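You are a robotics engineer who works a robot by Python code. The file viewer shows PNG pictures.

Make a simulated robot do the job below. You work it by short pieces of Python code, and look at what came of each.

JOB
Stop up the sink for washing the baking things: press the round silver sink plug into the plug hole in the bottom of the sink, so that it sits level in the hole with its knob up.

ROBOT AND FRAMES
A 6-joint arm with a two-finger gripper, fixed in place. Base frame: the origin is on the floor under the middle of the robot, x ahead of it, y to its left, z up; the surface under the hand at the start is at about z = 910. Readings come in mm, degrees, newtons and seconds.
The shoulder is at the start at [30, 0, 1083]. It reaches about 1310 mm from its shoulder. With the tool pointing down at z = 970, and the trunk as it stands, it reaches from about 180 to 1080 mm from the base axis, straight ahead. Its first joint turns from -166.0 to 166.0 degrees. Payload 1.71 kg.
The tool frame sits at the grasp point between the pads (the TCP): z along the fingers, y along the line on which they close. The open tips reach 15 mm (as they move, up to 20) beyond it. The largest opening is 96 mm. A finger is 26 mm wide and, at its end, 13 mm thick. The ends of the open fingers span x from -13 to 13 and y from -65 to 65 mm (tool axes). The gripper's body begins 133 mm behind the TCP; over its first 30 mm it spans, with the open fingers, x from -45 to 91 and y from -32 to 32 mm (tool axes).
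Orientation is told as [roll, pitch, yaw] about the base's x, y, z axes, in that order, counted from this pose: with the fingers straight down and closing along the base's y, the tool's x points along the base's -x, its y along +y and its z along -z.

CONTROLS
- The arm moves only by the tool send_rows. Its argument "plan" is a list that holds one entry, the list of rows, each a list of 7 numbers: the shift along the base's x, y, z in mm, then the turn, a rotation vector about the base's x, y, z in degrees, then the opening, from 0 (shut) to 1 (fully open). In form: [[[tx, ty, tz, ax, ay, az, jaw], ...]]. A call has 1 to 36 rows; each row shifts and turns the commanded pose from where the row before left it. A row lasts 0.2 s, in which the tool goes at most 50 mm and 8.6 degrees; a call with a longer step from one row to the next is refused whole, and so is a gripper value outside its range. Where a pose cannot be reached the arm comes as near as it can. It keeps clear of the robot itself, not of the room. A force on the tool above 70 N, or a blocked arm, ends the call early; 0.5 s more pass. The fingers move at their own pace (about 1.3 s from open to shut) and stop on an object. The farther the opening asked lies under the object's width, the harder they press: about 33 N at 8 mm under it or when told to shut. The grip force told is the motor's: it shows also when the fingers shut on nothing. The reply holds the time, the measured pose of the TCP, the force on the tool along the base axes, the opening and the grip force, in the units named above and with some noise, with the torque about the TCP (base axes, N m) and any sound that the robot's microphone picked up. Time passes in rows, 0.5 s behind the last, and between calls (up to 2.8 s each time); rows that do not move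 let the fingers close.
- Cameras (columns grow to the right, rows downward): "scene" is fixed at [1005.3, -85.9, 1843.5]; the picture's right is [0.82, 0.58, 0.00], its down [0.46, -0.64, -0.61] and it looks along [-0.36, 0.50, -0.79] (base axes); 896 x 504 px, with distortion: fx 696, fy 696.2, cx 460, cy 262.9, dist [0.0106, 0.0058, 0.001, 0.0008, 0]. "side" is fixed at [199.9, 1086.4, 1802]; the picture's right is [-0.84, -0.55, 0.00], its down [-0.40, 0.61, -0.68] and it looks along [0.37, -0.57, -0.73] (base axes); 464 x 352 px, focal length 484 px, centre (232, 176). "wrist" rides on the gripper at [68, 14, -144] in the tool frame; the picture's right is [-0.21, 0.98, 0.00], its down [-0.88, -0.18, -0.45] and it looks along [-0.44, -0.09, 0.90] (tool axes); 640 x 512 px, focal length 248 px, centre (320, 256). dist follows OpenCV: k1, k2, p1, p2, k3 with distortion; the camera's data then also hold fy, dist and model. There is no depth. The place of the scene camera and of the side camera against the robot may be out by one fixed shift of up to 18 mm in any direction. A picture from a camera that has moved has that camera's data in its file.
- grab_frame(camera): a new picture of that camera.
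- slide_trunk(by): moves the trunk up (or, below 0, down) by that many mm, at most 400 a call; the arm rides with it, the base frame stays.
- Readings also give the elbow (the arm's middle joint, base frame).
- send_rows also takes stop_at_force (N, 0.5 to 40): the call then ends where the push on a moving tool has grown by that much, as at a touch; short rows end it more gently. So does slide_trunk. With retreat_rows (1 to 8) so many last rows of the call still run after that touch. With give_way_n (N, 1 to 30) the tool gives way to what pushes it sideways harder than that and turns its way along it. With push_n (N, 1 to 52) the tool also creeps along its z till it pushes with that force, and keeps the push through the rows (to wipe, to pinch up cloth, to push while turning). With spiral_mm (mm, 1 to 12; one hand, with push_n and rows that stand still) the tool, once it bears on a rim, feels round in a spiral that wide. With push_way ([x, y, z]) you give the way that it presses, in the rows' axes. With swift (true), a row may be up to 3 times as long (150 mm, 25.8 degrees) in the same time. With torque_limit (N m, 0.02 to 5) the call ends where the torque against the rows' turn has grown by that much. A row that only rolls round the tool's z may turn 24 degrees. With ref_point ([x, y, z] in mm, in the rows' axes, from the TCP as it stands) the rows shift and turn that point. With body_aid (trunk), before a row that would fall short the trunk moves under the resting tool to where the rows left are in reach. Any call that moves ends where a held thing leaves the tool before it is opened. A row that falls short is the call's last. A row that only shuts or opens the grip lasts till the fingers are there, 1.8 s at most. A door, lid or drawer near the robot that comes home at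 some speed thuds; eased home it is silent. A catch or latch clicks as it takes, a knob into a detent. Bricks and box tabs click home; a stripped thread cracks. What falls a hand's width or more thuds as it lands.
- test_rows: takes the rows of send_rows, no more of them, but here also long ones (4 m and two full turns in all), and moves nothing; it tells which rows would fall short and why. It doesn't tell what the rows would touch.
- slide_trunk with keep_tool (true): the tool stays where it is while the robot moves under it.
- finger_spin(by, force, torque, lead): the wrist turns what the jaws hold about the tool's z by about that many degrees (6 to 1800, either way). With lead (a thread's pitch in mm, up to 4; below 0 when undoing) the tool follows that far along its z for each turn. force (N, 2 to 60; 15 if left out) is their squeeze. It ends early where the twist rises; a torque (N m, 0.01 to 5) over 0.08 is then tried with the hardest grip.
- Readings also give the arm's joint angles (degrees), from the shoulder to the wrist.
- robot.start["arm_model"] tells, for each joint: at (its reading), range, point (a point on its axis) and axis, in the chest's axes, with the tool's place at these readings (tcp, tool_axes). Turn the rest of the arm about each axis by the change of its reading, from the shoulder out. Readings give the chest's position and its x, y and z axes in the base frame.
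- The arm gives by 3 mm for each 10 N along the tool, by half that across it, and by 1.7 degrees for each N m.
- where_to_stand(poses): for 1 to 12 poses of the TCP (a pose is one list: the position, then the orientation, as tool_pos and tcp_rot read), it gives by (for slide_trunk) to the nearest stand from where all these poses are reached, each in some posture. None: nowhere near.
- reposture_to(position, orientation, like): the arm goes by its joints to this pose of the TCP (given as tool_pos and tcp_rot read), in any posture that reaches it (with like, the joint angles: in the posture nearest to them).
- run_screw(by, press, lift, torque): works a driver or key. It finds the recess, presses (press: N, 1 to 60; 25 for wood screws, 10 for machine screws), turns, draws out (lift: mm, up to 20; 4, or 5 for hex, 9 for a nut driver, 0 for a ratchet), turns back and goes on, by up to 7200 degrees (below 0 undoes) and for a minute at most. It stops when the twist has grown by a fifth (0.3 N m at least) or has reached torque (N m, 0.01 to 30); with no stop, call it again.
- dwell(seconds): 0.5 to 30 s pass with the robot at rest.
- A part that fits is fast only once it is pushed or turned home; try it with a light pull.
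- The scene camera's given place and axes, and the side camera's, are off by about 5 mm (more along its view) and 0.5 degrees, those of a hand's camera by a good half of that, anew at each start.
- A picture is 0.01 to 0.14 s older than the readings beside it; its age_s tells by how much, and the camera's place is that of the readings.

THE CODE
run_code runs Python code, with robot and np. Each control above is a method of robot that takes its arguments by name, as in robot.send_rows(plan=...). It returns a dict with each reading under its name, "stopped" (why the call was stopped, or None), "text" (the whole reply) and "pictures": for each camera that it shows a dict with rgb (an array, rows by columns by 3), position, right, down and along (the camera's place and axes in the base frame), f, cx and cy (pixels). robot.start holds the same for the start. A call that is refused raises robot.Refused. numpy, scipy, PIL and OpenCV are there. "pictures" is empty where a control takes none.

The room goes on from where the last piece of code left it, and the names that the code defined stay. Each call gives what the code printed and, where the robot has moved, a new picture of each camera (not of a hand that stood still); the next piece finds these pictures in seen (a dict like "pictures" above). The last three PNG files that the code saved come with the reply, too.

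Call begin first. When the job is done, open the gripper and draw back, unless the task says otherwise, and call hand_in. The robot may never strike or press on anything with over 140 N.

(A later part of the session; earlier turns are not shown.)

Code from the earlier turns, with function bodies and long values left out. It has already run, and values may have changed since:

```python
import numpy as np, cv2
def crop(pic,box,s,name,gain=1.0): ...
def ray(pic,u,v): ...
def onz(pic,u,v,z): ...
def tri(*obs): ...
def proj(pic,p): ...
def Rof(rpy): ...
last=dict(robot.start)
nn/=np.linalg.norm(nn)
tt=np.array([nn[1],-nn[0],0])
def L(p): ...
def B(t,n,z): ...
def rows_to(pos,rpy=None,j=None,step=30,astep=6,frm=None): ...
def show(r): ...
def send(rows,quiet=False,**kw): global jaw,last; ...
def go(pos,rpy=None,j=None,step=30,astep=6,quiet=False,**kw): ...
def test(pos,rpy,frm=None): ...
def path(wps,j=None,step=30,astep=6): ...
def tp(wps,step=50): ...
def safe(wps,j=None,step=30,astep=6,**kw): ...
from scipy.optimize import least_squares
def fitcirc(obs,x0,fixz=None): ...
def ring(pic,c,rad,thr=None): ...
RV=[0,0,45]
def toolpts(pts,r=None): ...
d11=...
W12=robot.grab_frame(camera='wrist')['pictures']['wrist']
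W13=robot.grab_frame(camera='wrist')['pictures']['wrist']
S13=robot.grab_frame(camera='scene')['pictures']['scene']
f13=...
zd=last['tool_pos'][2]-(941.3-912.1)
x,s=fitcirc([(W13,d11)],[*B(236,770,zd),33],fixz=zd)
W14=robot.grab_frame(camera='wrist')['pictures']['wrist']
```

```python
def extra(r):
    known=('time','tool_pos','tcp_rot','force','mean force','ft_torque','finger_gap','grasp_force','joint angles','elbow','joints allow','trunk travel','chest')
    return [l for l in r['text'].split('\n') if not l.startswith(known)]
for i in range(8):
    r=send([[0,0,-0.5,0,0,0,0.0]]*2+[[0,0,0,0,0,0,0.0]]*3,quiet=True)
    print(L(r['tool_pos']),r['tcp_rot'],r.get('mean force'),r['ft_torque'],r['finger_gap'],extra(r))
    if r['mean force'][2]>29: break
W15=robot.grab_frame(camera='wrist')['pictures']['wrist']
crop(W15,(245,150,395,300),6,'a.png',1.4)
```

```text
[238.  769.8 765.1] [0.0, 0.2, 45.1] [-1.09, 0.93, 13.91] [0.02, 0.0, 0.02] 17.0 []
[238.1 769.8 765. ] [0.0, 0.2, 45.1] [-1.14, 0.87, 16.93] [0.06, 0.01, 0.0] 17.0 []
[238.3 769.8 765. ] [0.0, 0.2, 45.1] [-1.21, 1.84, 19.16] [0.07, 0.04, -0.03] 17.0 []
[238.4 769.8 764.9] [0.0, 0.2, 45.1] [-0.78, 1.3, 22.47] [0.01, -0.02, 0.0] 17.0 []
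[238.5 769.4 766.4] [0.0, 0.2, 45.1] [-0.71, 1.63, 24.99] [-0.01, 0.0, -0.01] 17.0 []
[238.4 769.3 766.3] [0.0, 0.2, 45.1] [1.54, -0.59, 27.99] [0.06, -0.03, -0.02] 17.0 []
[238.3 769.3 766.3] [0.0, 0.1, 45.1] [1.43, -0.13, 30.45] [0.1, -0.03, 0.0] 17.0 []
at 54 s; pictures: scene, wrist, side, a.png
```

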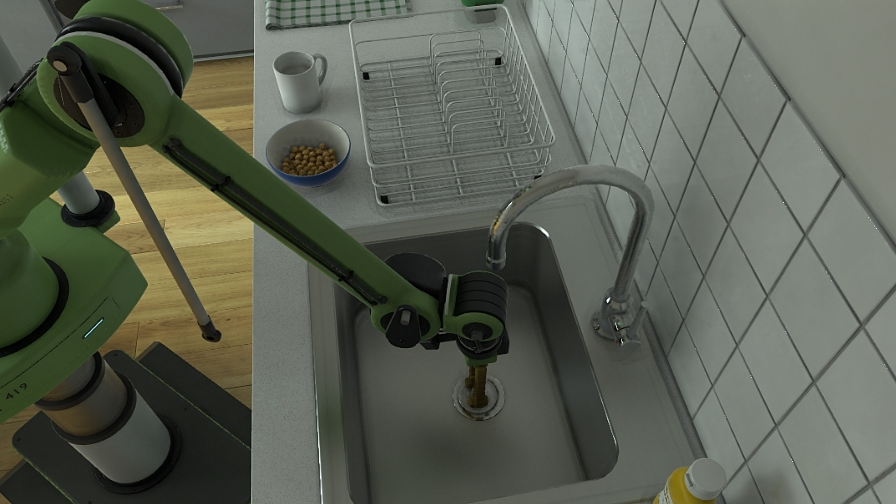

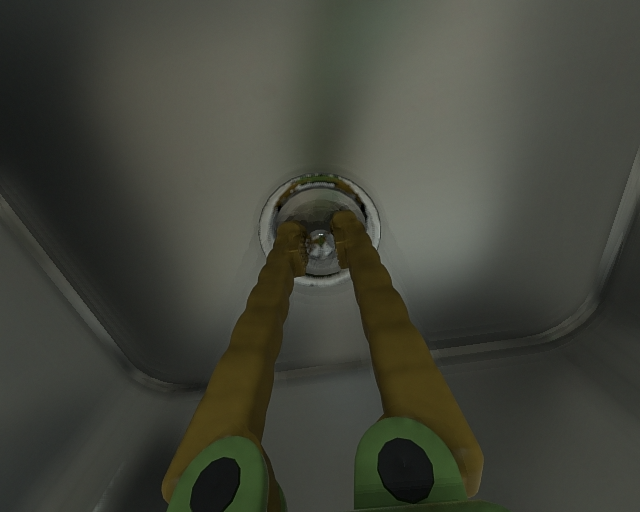

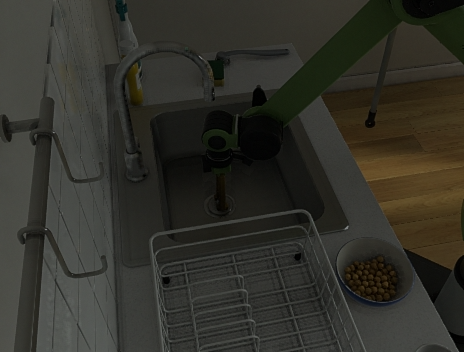

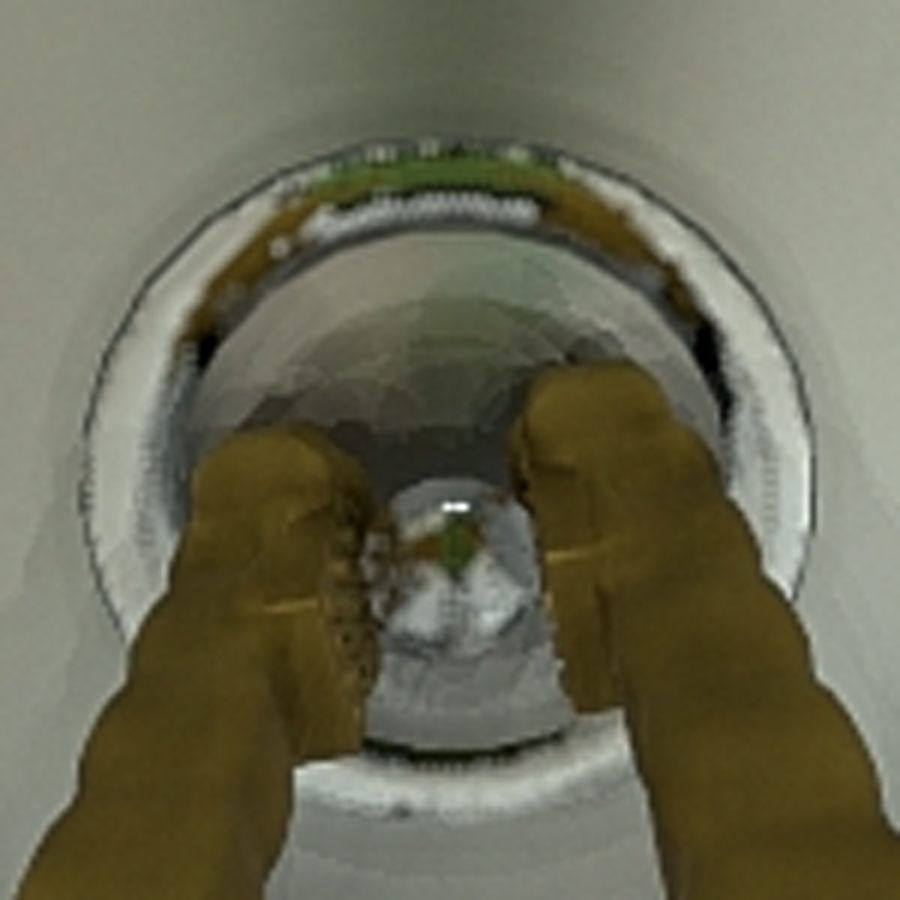

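```python
r=send([[0,0,1,0,0,0,0.0]]*7+[[0,0,0,0,0,0,0.0]]*3,quiet=True)
print(L(r['tool_pos']),r['tcp_rot'],r.get('mean force'),r['ft_torque'],r['finger_gap'],extra(r))
for i in range(8):
    r=send([[0,0,0.7,0,0,0,0.0]]+[[0,0,0,0,0,0,0.0]]*4,quiet=True)
    print(L(r['tool_pos']),r['tcp_rot'],r.get('mean force'),r['ft_torque'],r['finger_gap'],extra(r))
    if r['mean force'][2]<-2 or r['tool_pos'][2]>767.3: break
W16=robot.grab_frame(camera='wrist')['pictures']['wrist']
crop(W16,(245,150,395,300),6,'a.png',1.4)
```

```text
[238.3 769.3 766.4] [0.0, 0.2, 45.1] [-1.91, 1.16, 10.71] [0.01, 0.0, 0.01] 17.0 []
[238.4 769.3 766.4] [0.0, 0.2, 45.1] [-1.41, 0.5, 10.97] [0.02, 0.01, 0.03] 17.0 []
[238.4 769.5 766.4] [0.0, 0.2, 45.1] [-0.26, -1.11, 8.17] [0.05, -0.05, -0.04] 17.0 []
[238.3 769.6 766.4] [0.0, 0.2, 45.0] [-0.25, -1.53, 5.79] [0.04, -0.04, -0.01] 17.0 []
[238.3 769.6 766.4] [0.0, 0.2, 45.0] [-0.24, -1.27, 5.67] [0.01, 0.02, -0.01] 17.0 []
[238.1 769.5 766.5] [0.0, 0.2, 45.0] [1.74, -0.22, 3.13] [0.02, -0.04, -0.01] 17.0 []
[238.  769.4 766.5] [0.0, 0.2, 45.0] [1.24, 0.3, 3.39] [0.04, -0.02, 0.01] 17.0 []
[238.6 769.8 766.5] [0.0, 0.4, 45.2] [-0.27, -0.17, 0.59] [0.01, 0.01, 0.03] 17.0 []
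[238.8 770.9 766.6] [0.0, 0.3, 45.2] [0.22, -0.58, 0.4] [0.0, 0.0, 0.0] 17.0 []
at 65 s; pictures: scene, wrist, side, a.png
```

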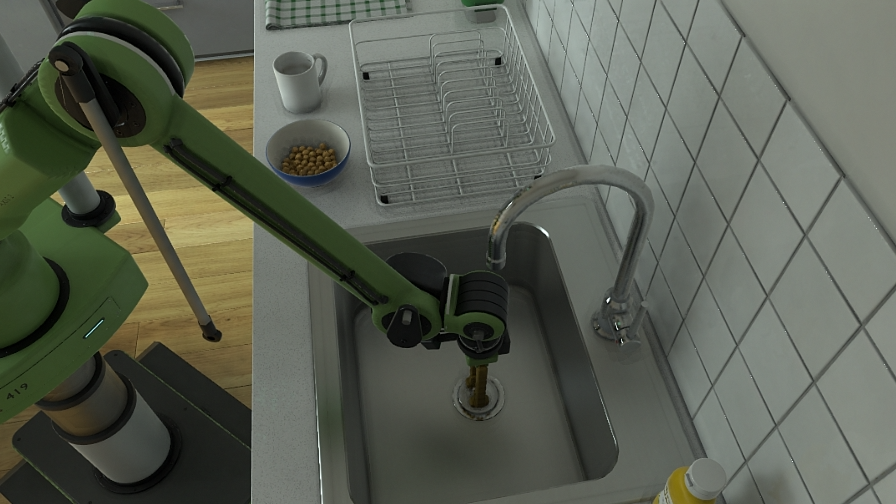

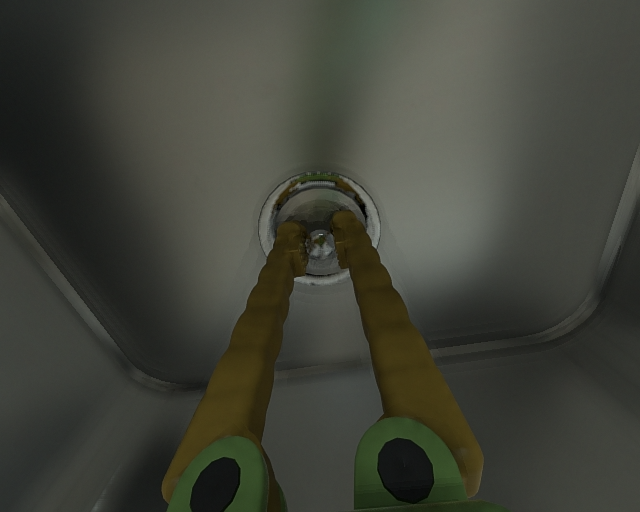

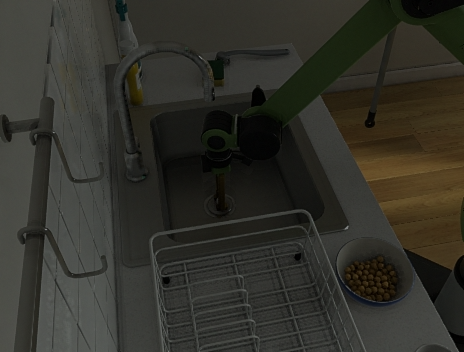

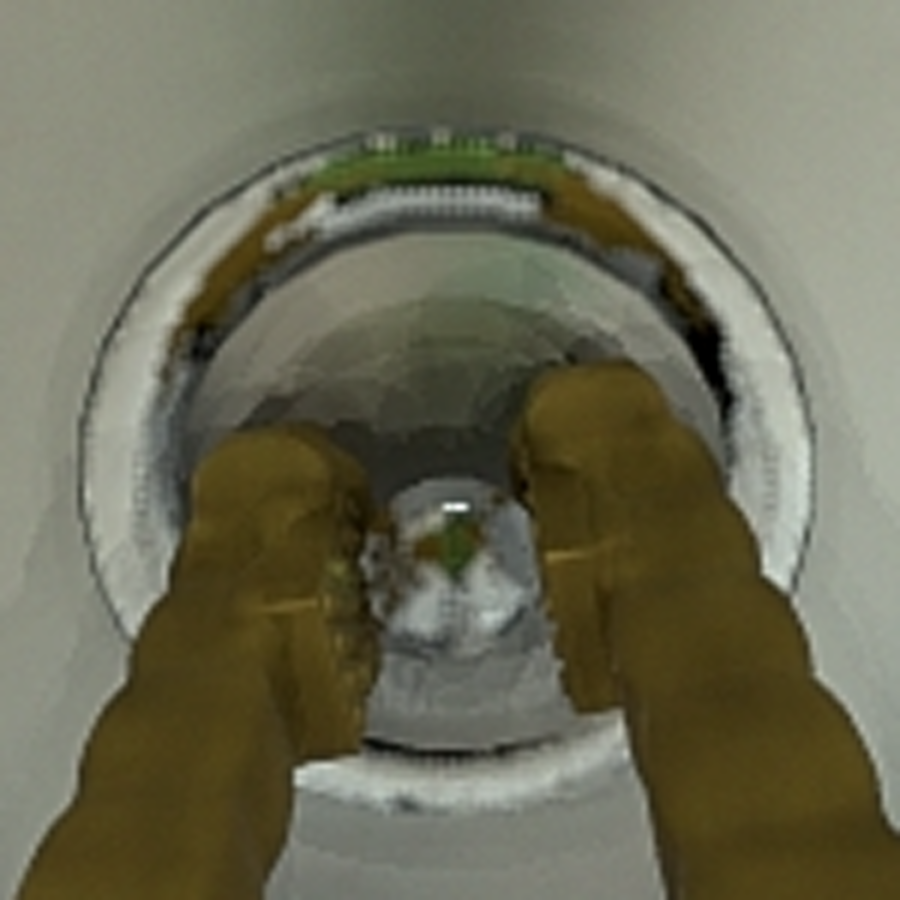

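```python
def st(r): print(L(r['tool_pos']),r['tcp_rot'],'F(t,n,z)',L(r.get('mean force',r['force'])),r['finger_gap'],extra(r))
hold=[[0,0,0,0,0,0,0.0]]*3
r=send([[0,0,-0.7,0,0,0,0.0]]+hold,quiet=True);st(r)
for nm,d in (('+t',tt),('-t',-tt),('+n',nn),('-n',-nn)):
    print(nm);k=0
    for i in range(4):
        r=send([[*map(float,d*0.5),0,0,0,0.0]]*2+hold,quiet=True);st(r);k+=1
        if -np.array(r['mean force'])@d>6: break
    r=send([[*map(float,-d*0.5),0,0,0,0.0]]*(2*k)+hold,quiet=True);print(' back',end=' ');st(r)
```

```text
[238.8 770.9 766.6] [0.0, 0.3, 45.2] F(t,n,z) [-0.1 -0.4  0.5] 17.0 []
+t
[239.5 771.5 767.2] [0.0, 0.4, 45.2] F(t,n,z) [-0.1 -0.   0.5] 17.0 []
[239.4 772.3 765.9] [0.0, 0.4, 45.2] F(t,n,z) [-0.4  0.2  0.3] 17.0 []
[241.6 771.9 765.7] [0.0, 0.4, 45.2] F(t,n,z) [-0.3 -0.2  0.6] 17.0 []
[242.3 771.4 767.3] [0.0, 0.4, 45.2] F(t,n,z) [-0.4  0.2  0.3] 17.0 []
 back [236.3 771.2 766.4] [0.0, 0.4, 45.2] F(t,n,z) [-0.3  0.1  0.3] 17.0 []
-t
[236.3 772.  766.7] [0.0, 0.4, 45.2] F(t,n,z) [-0.2  0.2  0.4] 17.0 []
[235.4 771.1 766.9] [0.0, 0.4, 45.2] F(t,n,z) [0.1 0.  0.1] 17.0 []
[235.3 771.2 766.3] [0.0, 0.4, 45.2] F(t,n,z) [-0.3 -0.1  0.3] 17.0 []
[233.7 770.7 766.7] [0.0, 0.4, 45.2] F(t,n,z) [0.3 0.2 0.4] 17.0 []
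 back [239.  771.9 767.3] [0.0, 0.3, 45.0] F(t,n,z) [-1.8  0.9  3.1] 17.0 []
+n
[239.4 772.7 766.6] [0.0, 0.3, 45.0] F(t,n,z) [ 0.1 -1.8  3.2] 17.0 []
[239.8 773.3 766.2] [0.0, 0.3, 45.0] F(t,n,z) [ 0.2 -1.6  2.8] 17.0 []
[238.7 774.9 766.3] [0.0, 0.3, 45.0] F(t,n,z) [ 0.  -2.   3.2] 17.0 []
[238.6 775.8 766.7] [0.0, 0.3, 45.2] F(t,n,z) [ 0.4 -1.3  3.2] 17.0 []
 back [238.3 770.8 766.5] [0.0, 0.2, 45.2] F(t,n,z) [-0.7  1.6  2.4] 17.0 []
-n
[238.4 769.6 767.1] [0.0, 0.3, 45.2] F(t,n,z) [ 0.2 -0.3  0.4] 17.0 []
[238.3 769.7 767.1] [0.0, 0.3, 45.2] F(t,n,z) [ 0.  -0.5  0.5] 17.0 []
[238.5 768.6 767.3] [0.0, 0.3, 45.2] F(t,n,z) [-0.3  0.1  0.1] 17.0 []
[238.4 767.7 766.8] [0.0, 0.3, 45.2] F(t,n,z) [ 0.2 -0.1  0.4] 17.0 []
 back [238.6 772.4 766.7] [0.0, 0.3, 45.2] F(t,n,z) [-0.5  0.1  0.4] 17.0 []
at 93 s; pictures: scene, wrist, side
```

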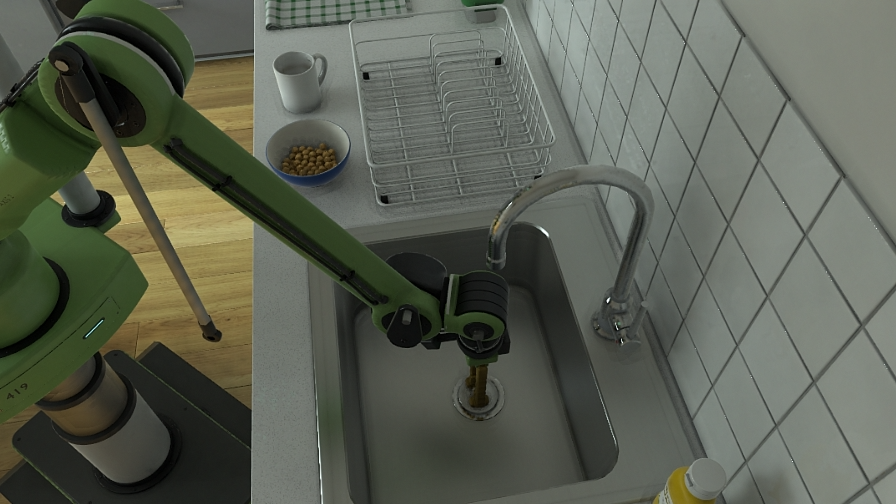

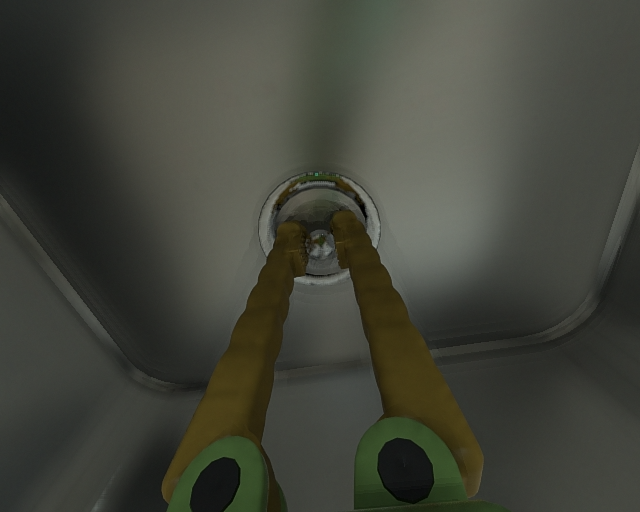

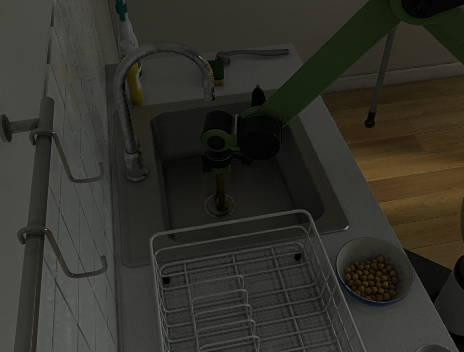

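```python
def touch(t,n,ztop=776):
    p=L(last['tool_pos'])
    safe([(B(p[0],p[1],ztop),RV)],j=0.0,step=4,quiet=True,stop_at_force=5)
    safe([(B(t,n,ztop),RV)],j=0.0,step=5,quiet=True,stop_at_force=4)
    r=send([[0,0,-1,0,0,0,0.0]]*18,stop_at_force=3,quiet=True)
    r=send([[0,0,-0.7,0,0,0,0.0]]+hold,quiet=True)
    st(r)
    return robot.grab_frame(camera='wrist')['pictures']['wrist']
Wa=touch(218,770.5)
Wb=touch(193,770.5)
Wc=touch(145,770.5)
crop(Wa,(225,150,395,300),5,'a.png',1.4)
crop(Wb,(205,150,395,300),5,'b.png',1.4)
crop(Wc,(135,150,395,320),4,'c.png',1.4)
```

```text
[217.4 771.1 766.6] [0.0, -0.1, 44.5] F(t,n,z) [ 1.  -1.4  2.7] 17.0 []
[192.9 769.  766.8] [0.0, -0.1, 45.1] F(t,n,z) [ 0.4 -0.1  0.3] 17.0 []
[144.2 769.5 766.9] [0.1, 0.3, 45.2] F(t,n,z) [-1.6 -0.4  2.8] 17.0 []
at 112 s; pictures: scene, wrist, side, a.png, b.png, c.png
```

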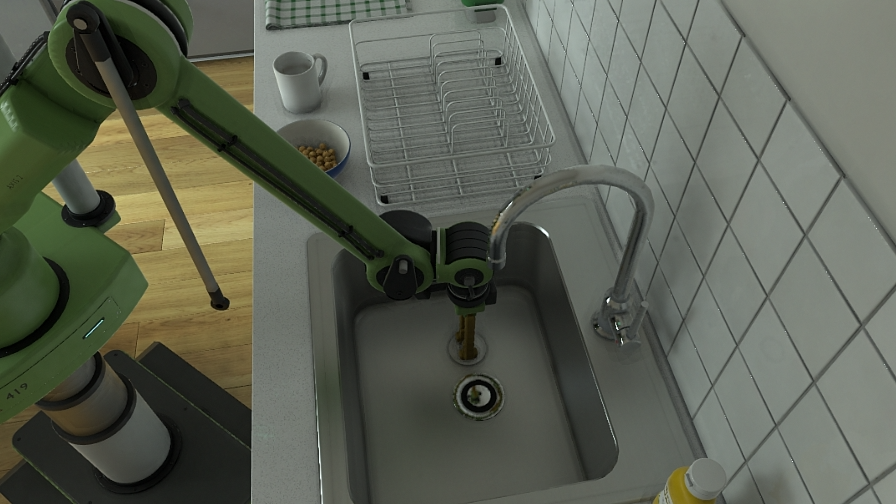

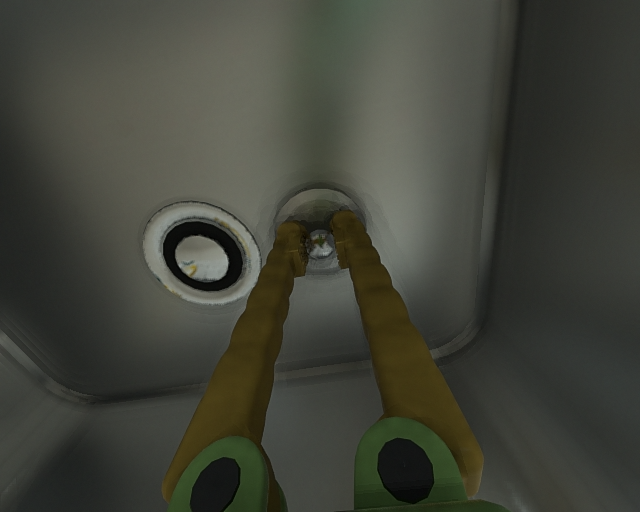

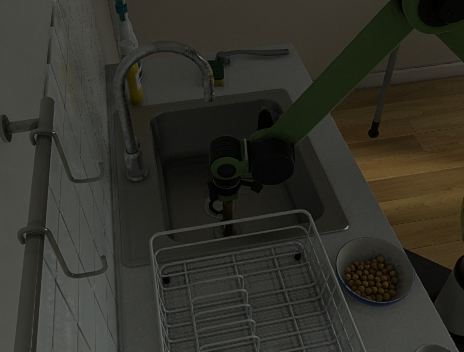

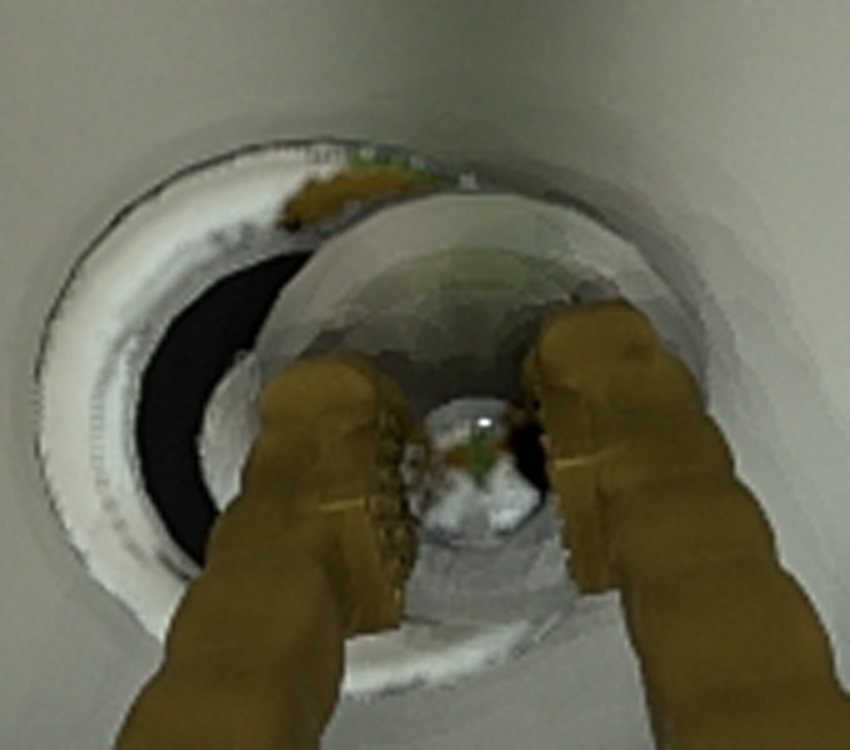

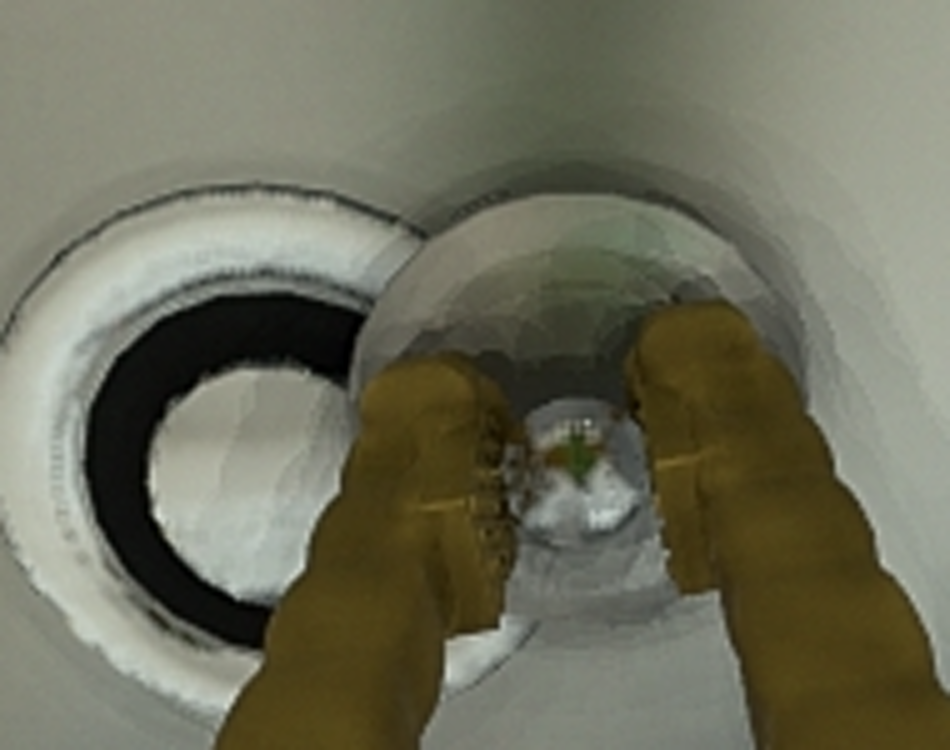

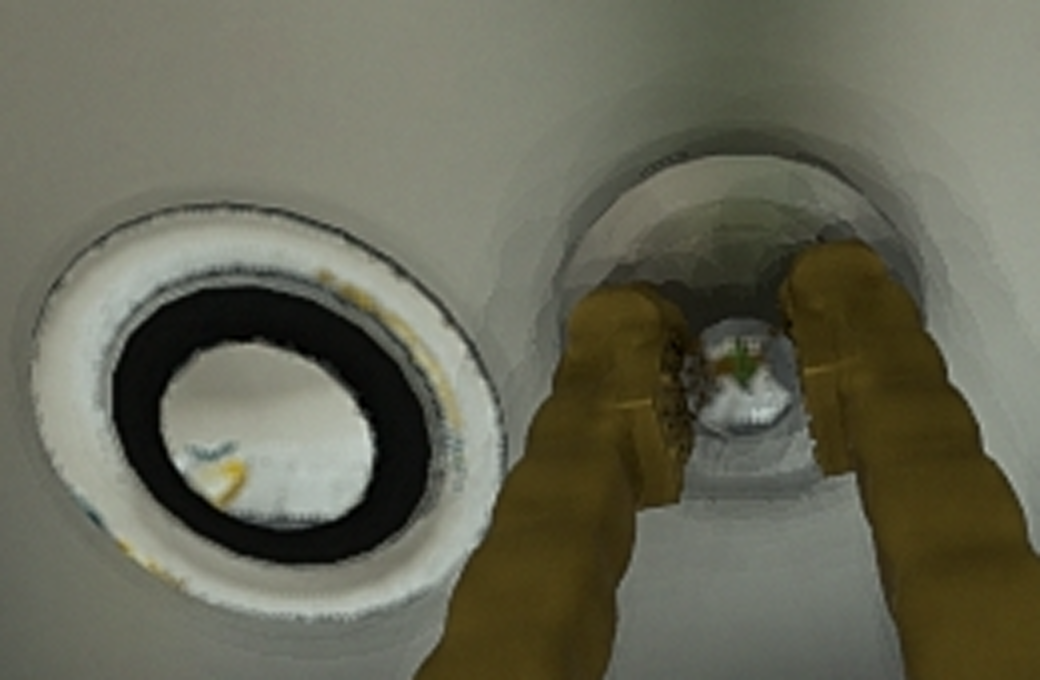

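```python
Wd=touch(238.5,770.3)
crop(Wd,(245,150,395,300),6,'a.png',1.4)
r=send([[0,0,0,0,0,0,0.0]]*5,push_n=20,spiral_mm=3)
We=robot.grab_frame(camera='wrist')['pictures']['wrist']
crop(We,(245,150,395,300),6,'b.png',1.4)
```

```text
[240.4 770.2 767.5] [-0.3, 0.2, 44.9] F(t,n,z) [-0.2  0.2  0.3] 17.0 []
time: 138.0
tool_pos: [718.9, 368.8, 765.2]
tcp_rot: [0.0, 0.0, 46.1]
force: [0.4, 4.8, 6.9]
mean force: [0.13, 0.27, 7.45]
ft_torque: [0.06, -0.04, -0.04]
finger_gap: 17.0
grasp_force: 32.5
joint angles: [-28.7, 51.1, 0.0, 142.8, -0.4, 89.2, -17.3]
elbow: [372.7, 186.4, 1396.4]
joints allow a turn about the tool's z of: [190.0, -150.0]
the tool went since the first touch: [2.2, -1.3, -0.1]
trunk travel left (down, up): [-250.0, 140.0]
chest position: [17.2, -0.3, 1081.5]
chest axes: [[0.9999, 0.0, -0.0155], [0.0, 1.0, -0.0001], [0.0155, 0.0001, 0.9999]] 
L [243.2 770.5 765.2]
at 138 s; pictures: scene, wrist, side, a.png, b.png
```

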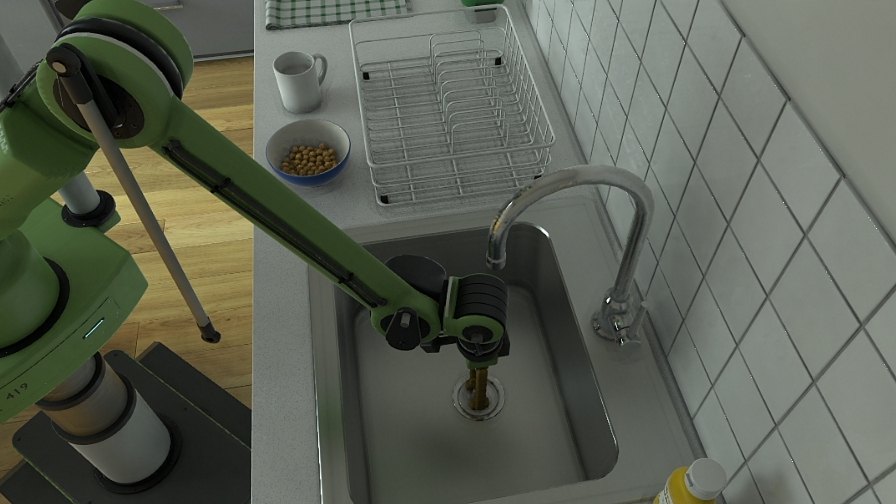

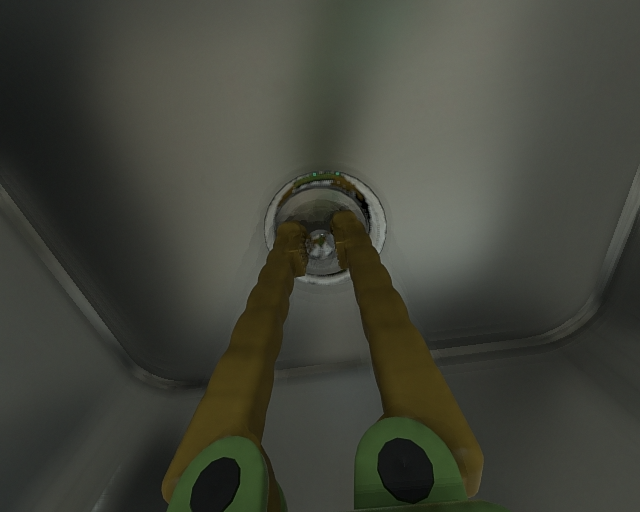

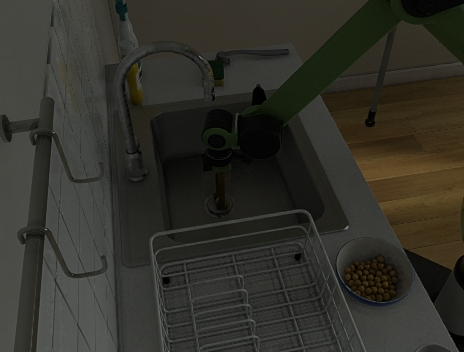

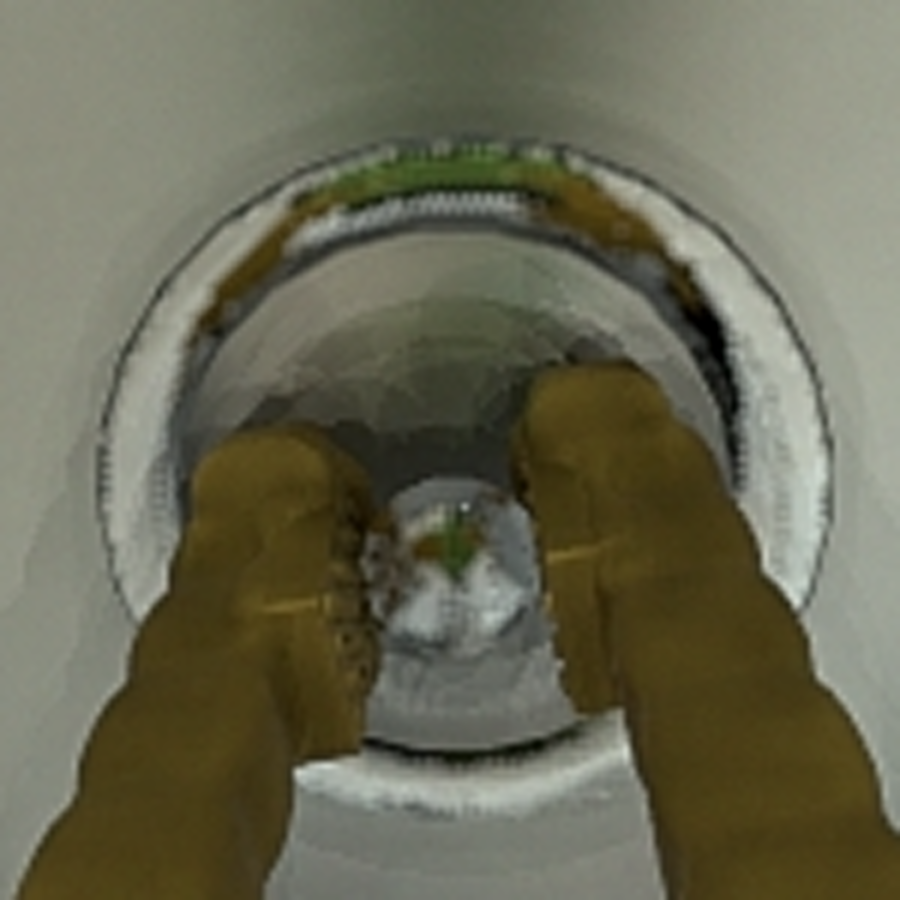

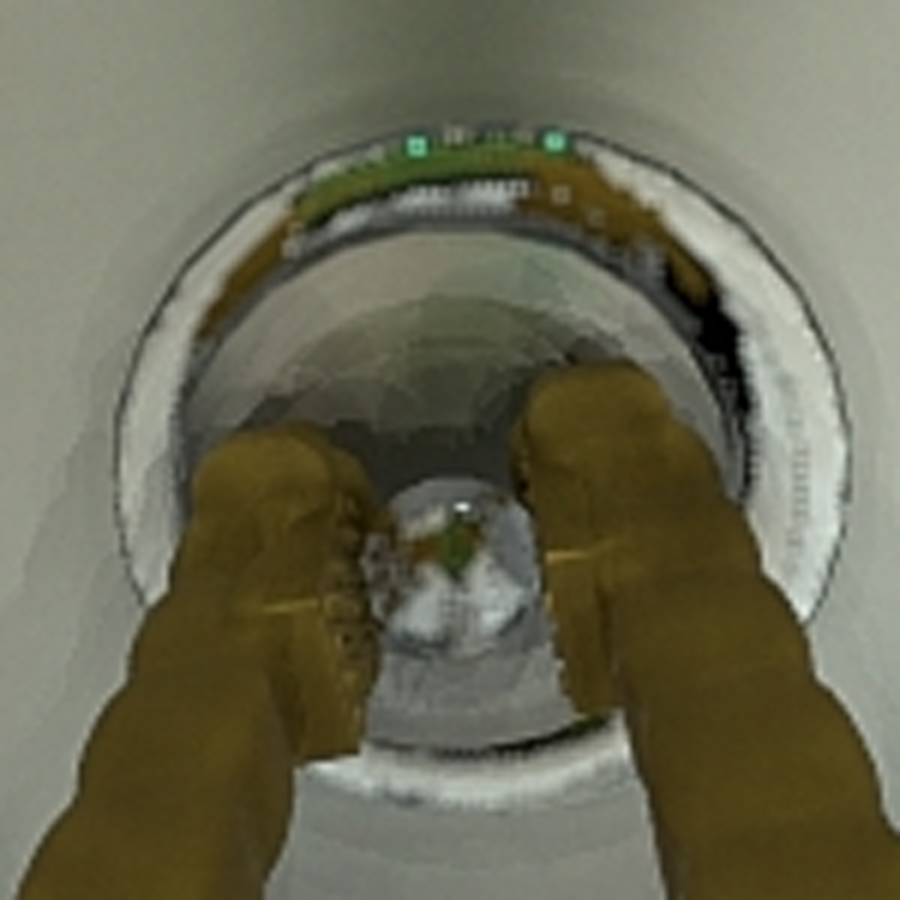

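```python
from scipy.ndimage import map_coordinates
def flange_fit(pic,c0,z=737.0,r0=45.4,angs=None):
    g=cv2.cvtColor(pic['rgb'],cv2.COLOR_RGB2GRAY).astype(float)
    pts=[]
    for a in (angs if angs is not None else np.r_[np.arange(-100,-30,6),np.arange(-30,31,6),np.arange(36,96,6)]):
        d=-nn*np.cos(np.radians(a))+tt*np.sin(np.radians(a))
        rs=np.arange(r0-4,r0+4,0.1); P3=np.array([[c0[0],c0[1],z]])+rs[:,None]*d
        uv=proj(pic,P3); v=map_coordinates(g,[uv[:,1]-0.5,uv[:,0]-0.5],order=3)
        k=np.argmin(v)
        if 3<k<len(rs)-4 and v[-1]-v[k]>8: pts.append(P3[k])
    pts=np.array(pts)
    s=least_squares(lambda x:np.linalg.norm(pts[:,:2]-x,axis=1)-r0,c0[:2],loss='soft_l1',f_scale=0.3)
    return np.array([*s.x,z]),len(pts),np.std(s.fun)
def offs(pic,r):
    c,k,s=flange_fit(pic,B(236.3,770.8,737))
    zd=r['tool_pos'][2]-26.5
    x,_=fitcirc([(pic,d11)],[*B(236,770,zd),33],fixz=zd)
    return L(c-x[:3])[:2],k,round(s,2)
r=send([[0,0,1.5,0,0,0,0.0]]*3+hold,quiet=True);st(r)
for i in range(5):
    if i==0: safe([(B(238.7,771.2,769),RV)],j=0.0,step=2,quiet=True)
    r=send(hold,quiet=True)
    Wf=robot.grab_frame(camera='wrist')['pictures']['wrist']
    o,k,s=offs(Wf,r);st(r);print('hole - plug',o,k,s)
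    if np.linalg.norm(o)<0.7: break
    d=B(o[0],o[1],0)*0.8
    send([[*map(float,d),0,0,0,0.0]],quiet=True)
r=send([[0,0,-0.7,0,0,0,0.0]]*12,stop_at_force=3,quiet=True)
r=send([[0,0,-0.7,0,0,0,0.0]]*2+hold,quiet=True);st(r)
Wf=robot.grab_frame(camera='wrist')['pictures']['wrist'];print(offs(Wf,r))
Sf=robot.grab_frame(camera='scene')['pictures']['scene']
Df=robot.grab_frame(camera='side')['pictures']['side']
crop(Wf,(245,150,395,300),6,'a.png',1.4)
crop(Sf,(435,350,525,440),10,'b.png',1.4)
crop(Df,(195,180,245,230),16,'c.png',3.2)
```

```text
[245.  770.3 767.9] [0.1, 0.1, 45.1] F(t,n,z) [ 0.1 -0.7 -0.4] 17.0 []
[238.2 770.8 770. ] [0.1, 0.1, 45.1] F(t,n,z) [ 0.   0.1 -0.6] 17.0 []
hole - plug [1.9 1.4] 28 0.81
[239.3 772.4 770.5] [0.0, 0.0, 45.2] F(t,n,z) [ 0.2 -0.1 -0.4] 17.0 []
hole - plug [0.2 0.5] 31 1.0
[238.7 772.2 766.8] [0.0, 0.0, 45.2] F(t,n,z) [-0.9  1.5  3.1] 17.0 []
(array([0.2, 0.5]), 32, np.float64(0.72))
at 145 s; pictures: scene, wrist, side, a.png, b.png, c.png
```

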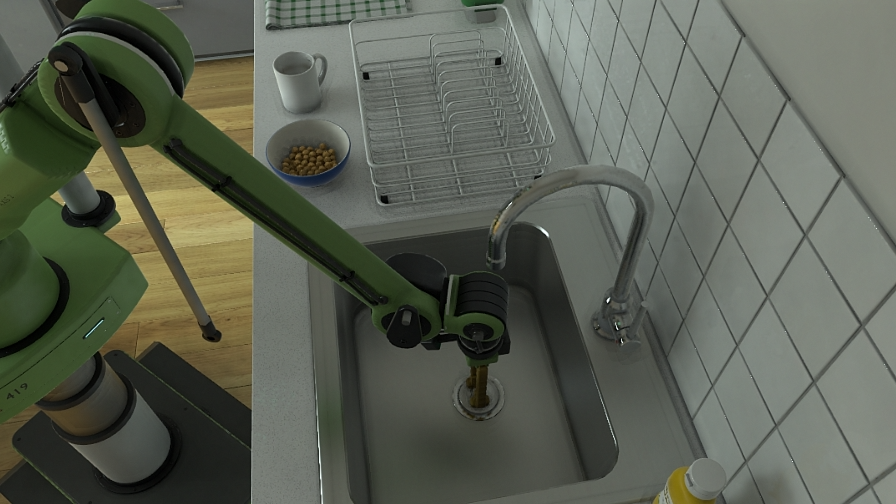

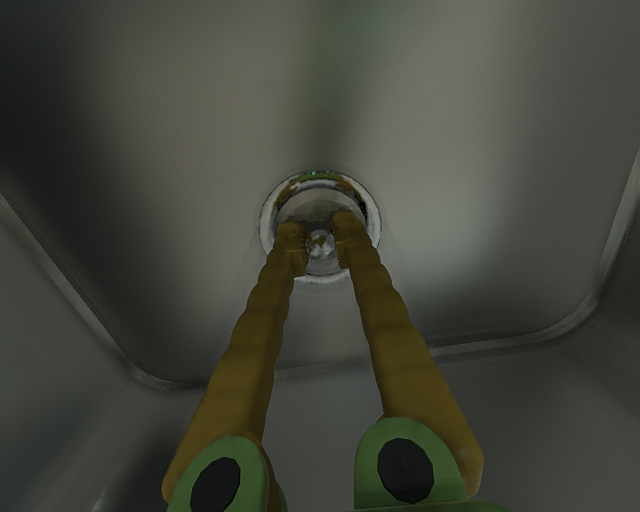

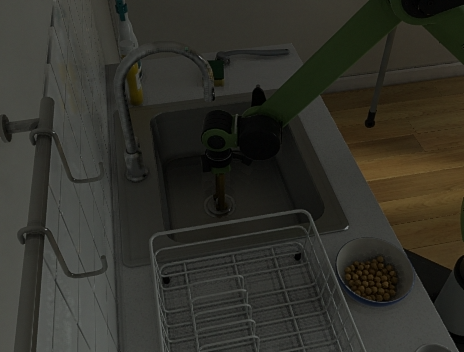

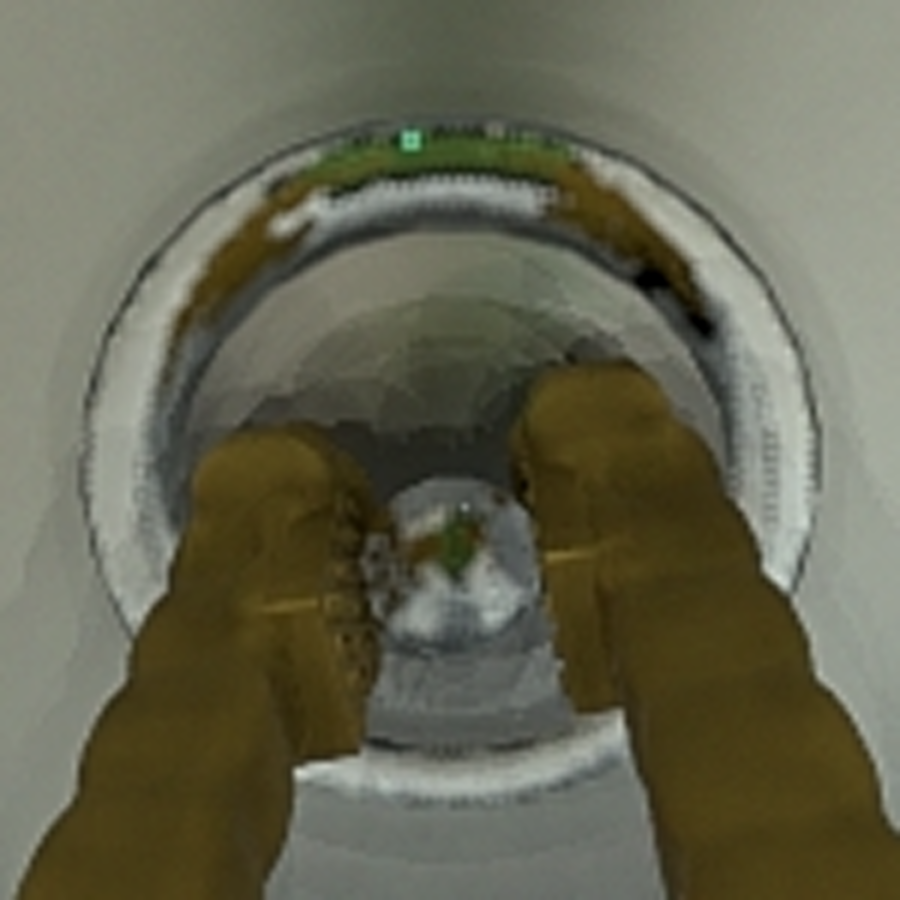

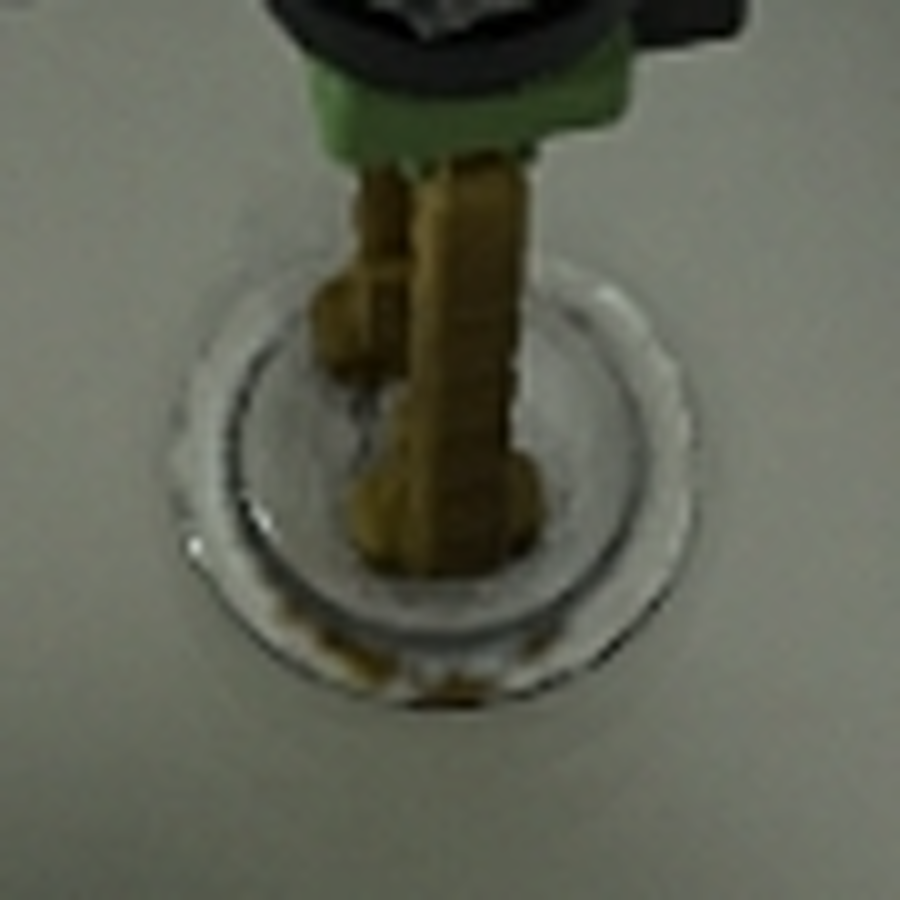

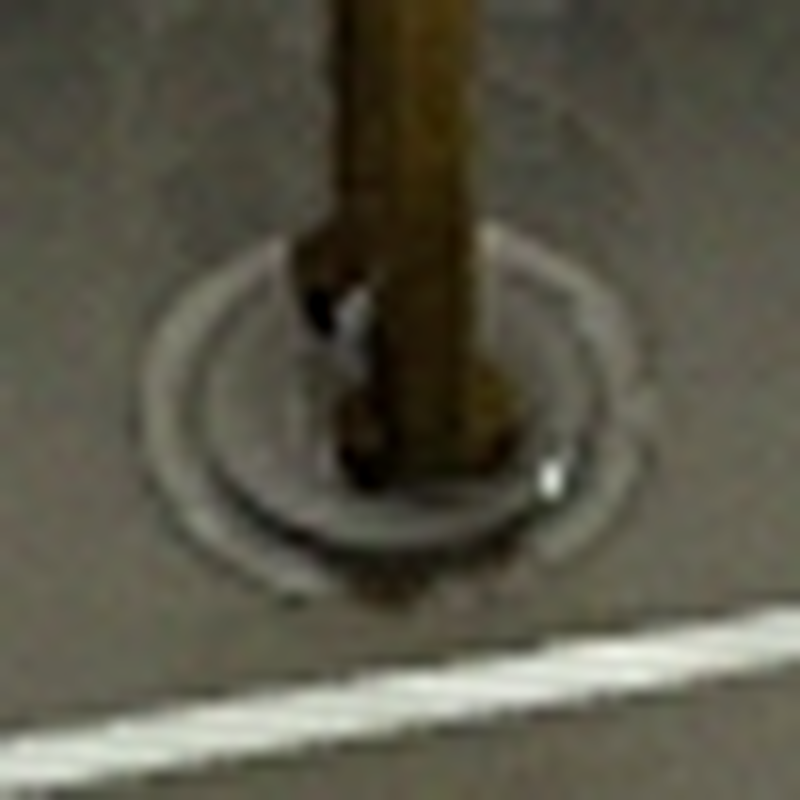

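```python
n_down=0
for i in range(9):
    r=send([[0,0,-1,0,0,0,0.0]]*2+hold,quiet=True);st(r);n_down+=2
    if r['mean force'][2]>34: break
r=robot.dwell(seconds=1.5);last=r;st(r)
for i in range(12):
    f=last['mean force'][2]
    if f<4.5: break
    k=2 if f>10 else 1
    r=send([[0,0,1,0,0,0,0.0]]*k+hold,quiet=True);st(r)
Wg=robot.grab_frame(camera='wrist')['pictures']['wrist'];print(offs(Wg,r))
crop(Wg,(245,150,395,300),6,'a.png',1.4)
```

```text
[238.7 772.  766.7] [0.0, -0.1, 45.2] F(t,n,z) [-1.2  2.3  9.3] 17.0 []
[238.6 771.8 766.7] [0.0, -0.1, 45.2] F(t,n,z) [ 1.8  2.4 11.1] 17.0 []
[238.5 771.8 766.7] [0.1, 0.0, 45.1] F(t,n,z) [ 1.4 -0.8 16.8] 17.0 []
[238.6 771.8 766.6] [0.0, -0.1, 45.1] F(t,n,z) [-1.2  0.4 22.3] 17.0 []
[238.3 772.  766.6] [0.0, -0.1, 45.1] F(t,n,z) [ 2.3  3.7 28.1] 17.0 []
[238.5 771.8 766.5] [0.0, -0.1, 45.1] F(t,n,z) [-0.8  1.6 33.4] 17.0 []
[238.3 771.5 766.4] [0.0, -0.2, 45.1] F(t,n,z) [ 2.4  5.1 41.5] 17.0 []
[239.  771.2 766.2] [-0.1, -0.2, 45.2] F(t,n,z) [ 2.1  4.4 41.4] 17.0 []
[239.  771.2 766.3] [0.0, -0.1, 45.2] F(t,n,z) [-1.8 -1.7 32.2] 17.0 []
[239.1 771.3 766.3] [0.1, -0.1, 45.2] F(t,n,z) [-1.9 -2.4 27.3] 17.0 []
[239.2 771.5 766.3] [0.0, -0.1, 45.2] F(t,n,z) [ 1.1 -2.7 24.1] 17.0 []
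[239.1 771.6 766.4] [0.1, -0.1, 45.1] F(t,n,z) [ 1.1 -0.1 19.1] 17.0 []
[239.  771.6 766.4] [0.1, -0.1, 45.1] F(t,n,z) [ 1.2 -0.5 13.8] 17.0 []
[238.8 771.8 766.4] [0.1, -0.1, 45.1] F(t,n,z) [ 1.4 -1.2  8.1] 17.0 []
[238.4 771.9 767.3] [0.1, 0.0, 45.1] F(t,n,z) [ 0.7 -1.2  5.7] 17.0 []
[238.9 772.1 767. ] [0.2, 0.0, 45.1] F(t,n,z) [ 0.  -0.8  0.6] 17.0 []
(array([1.3, 0.8]), 30, np.float64(1.06))
at 163 s; pictures: scene, wrist, side, a.png
```

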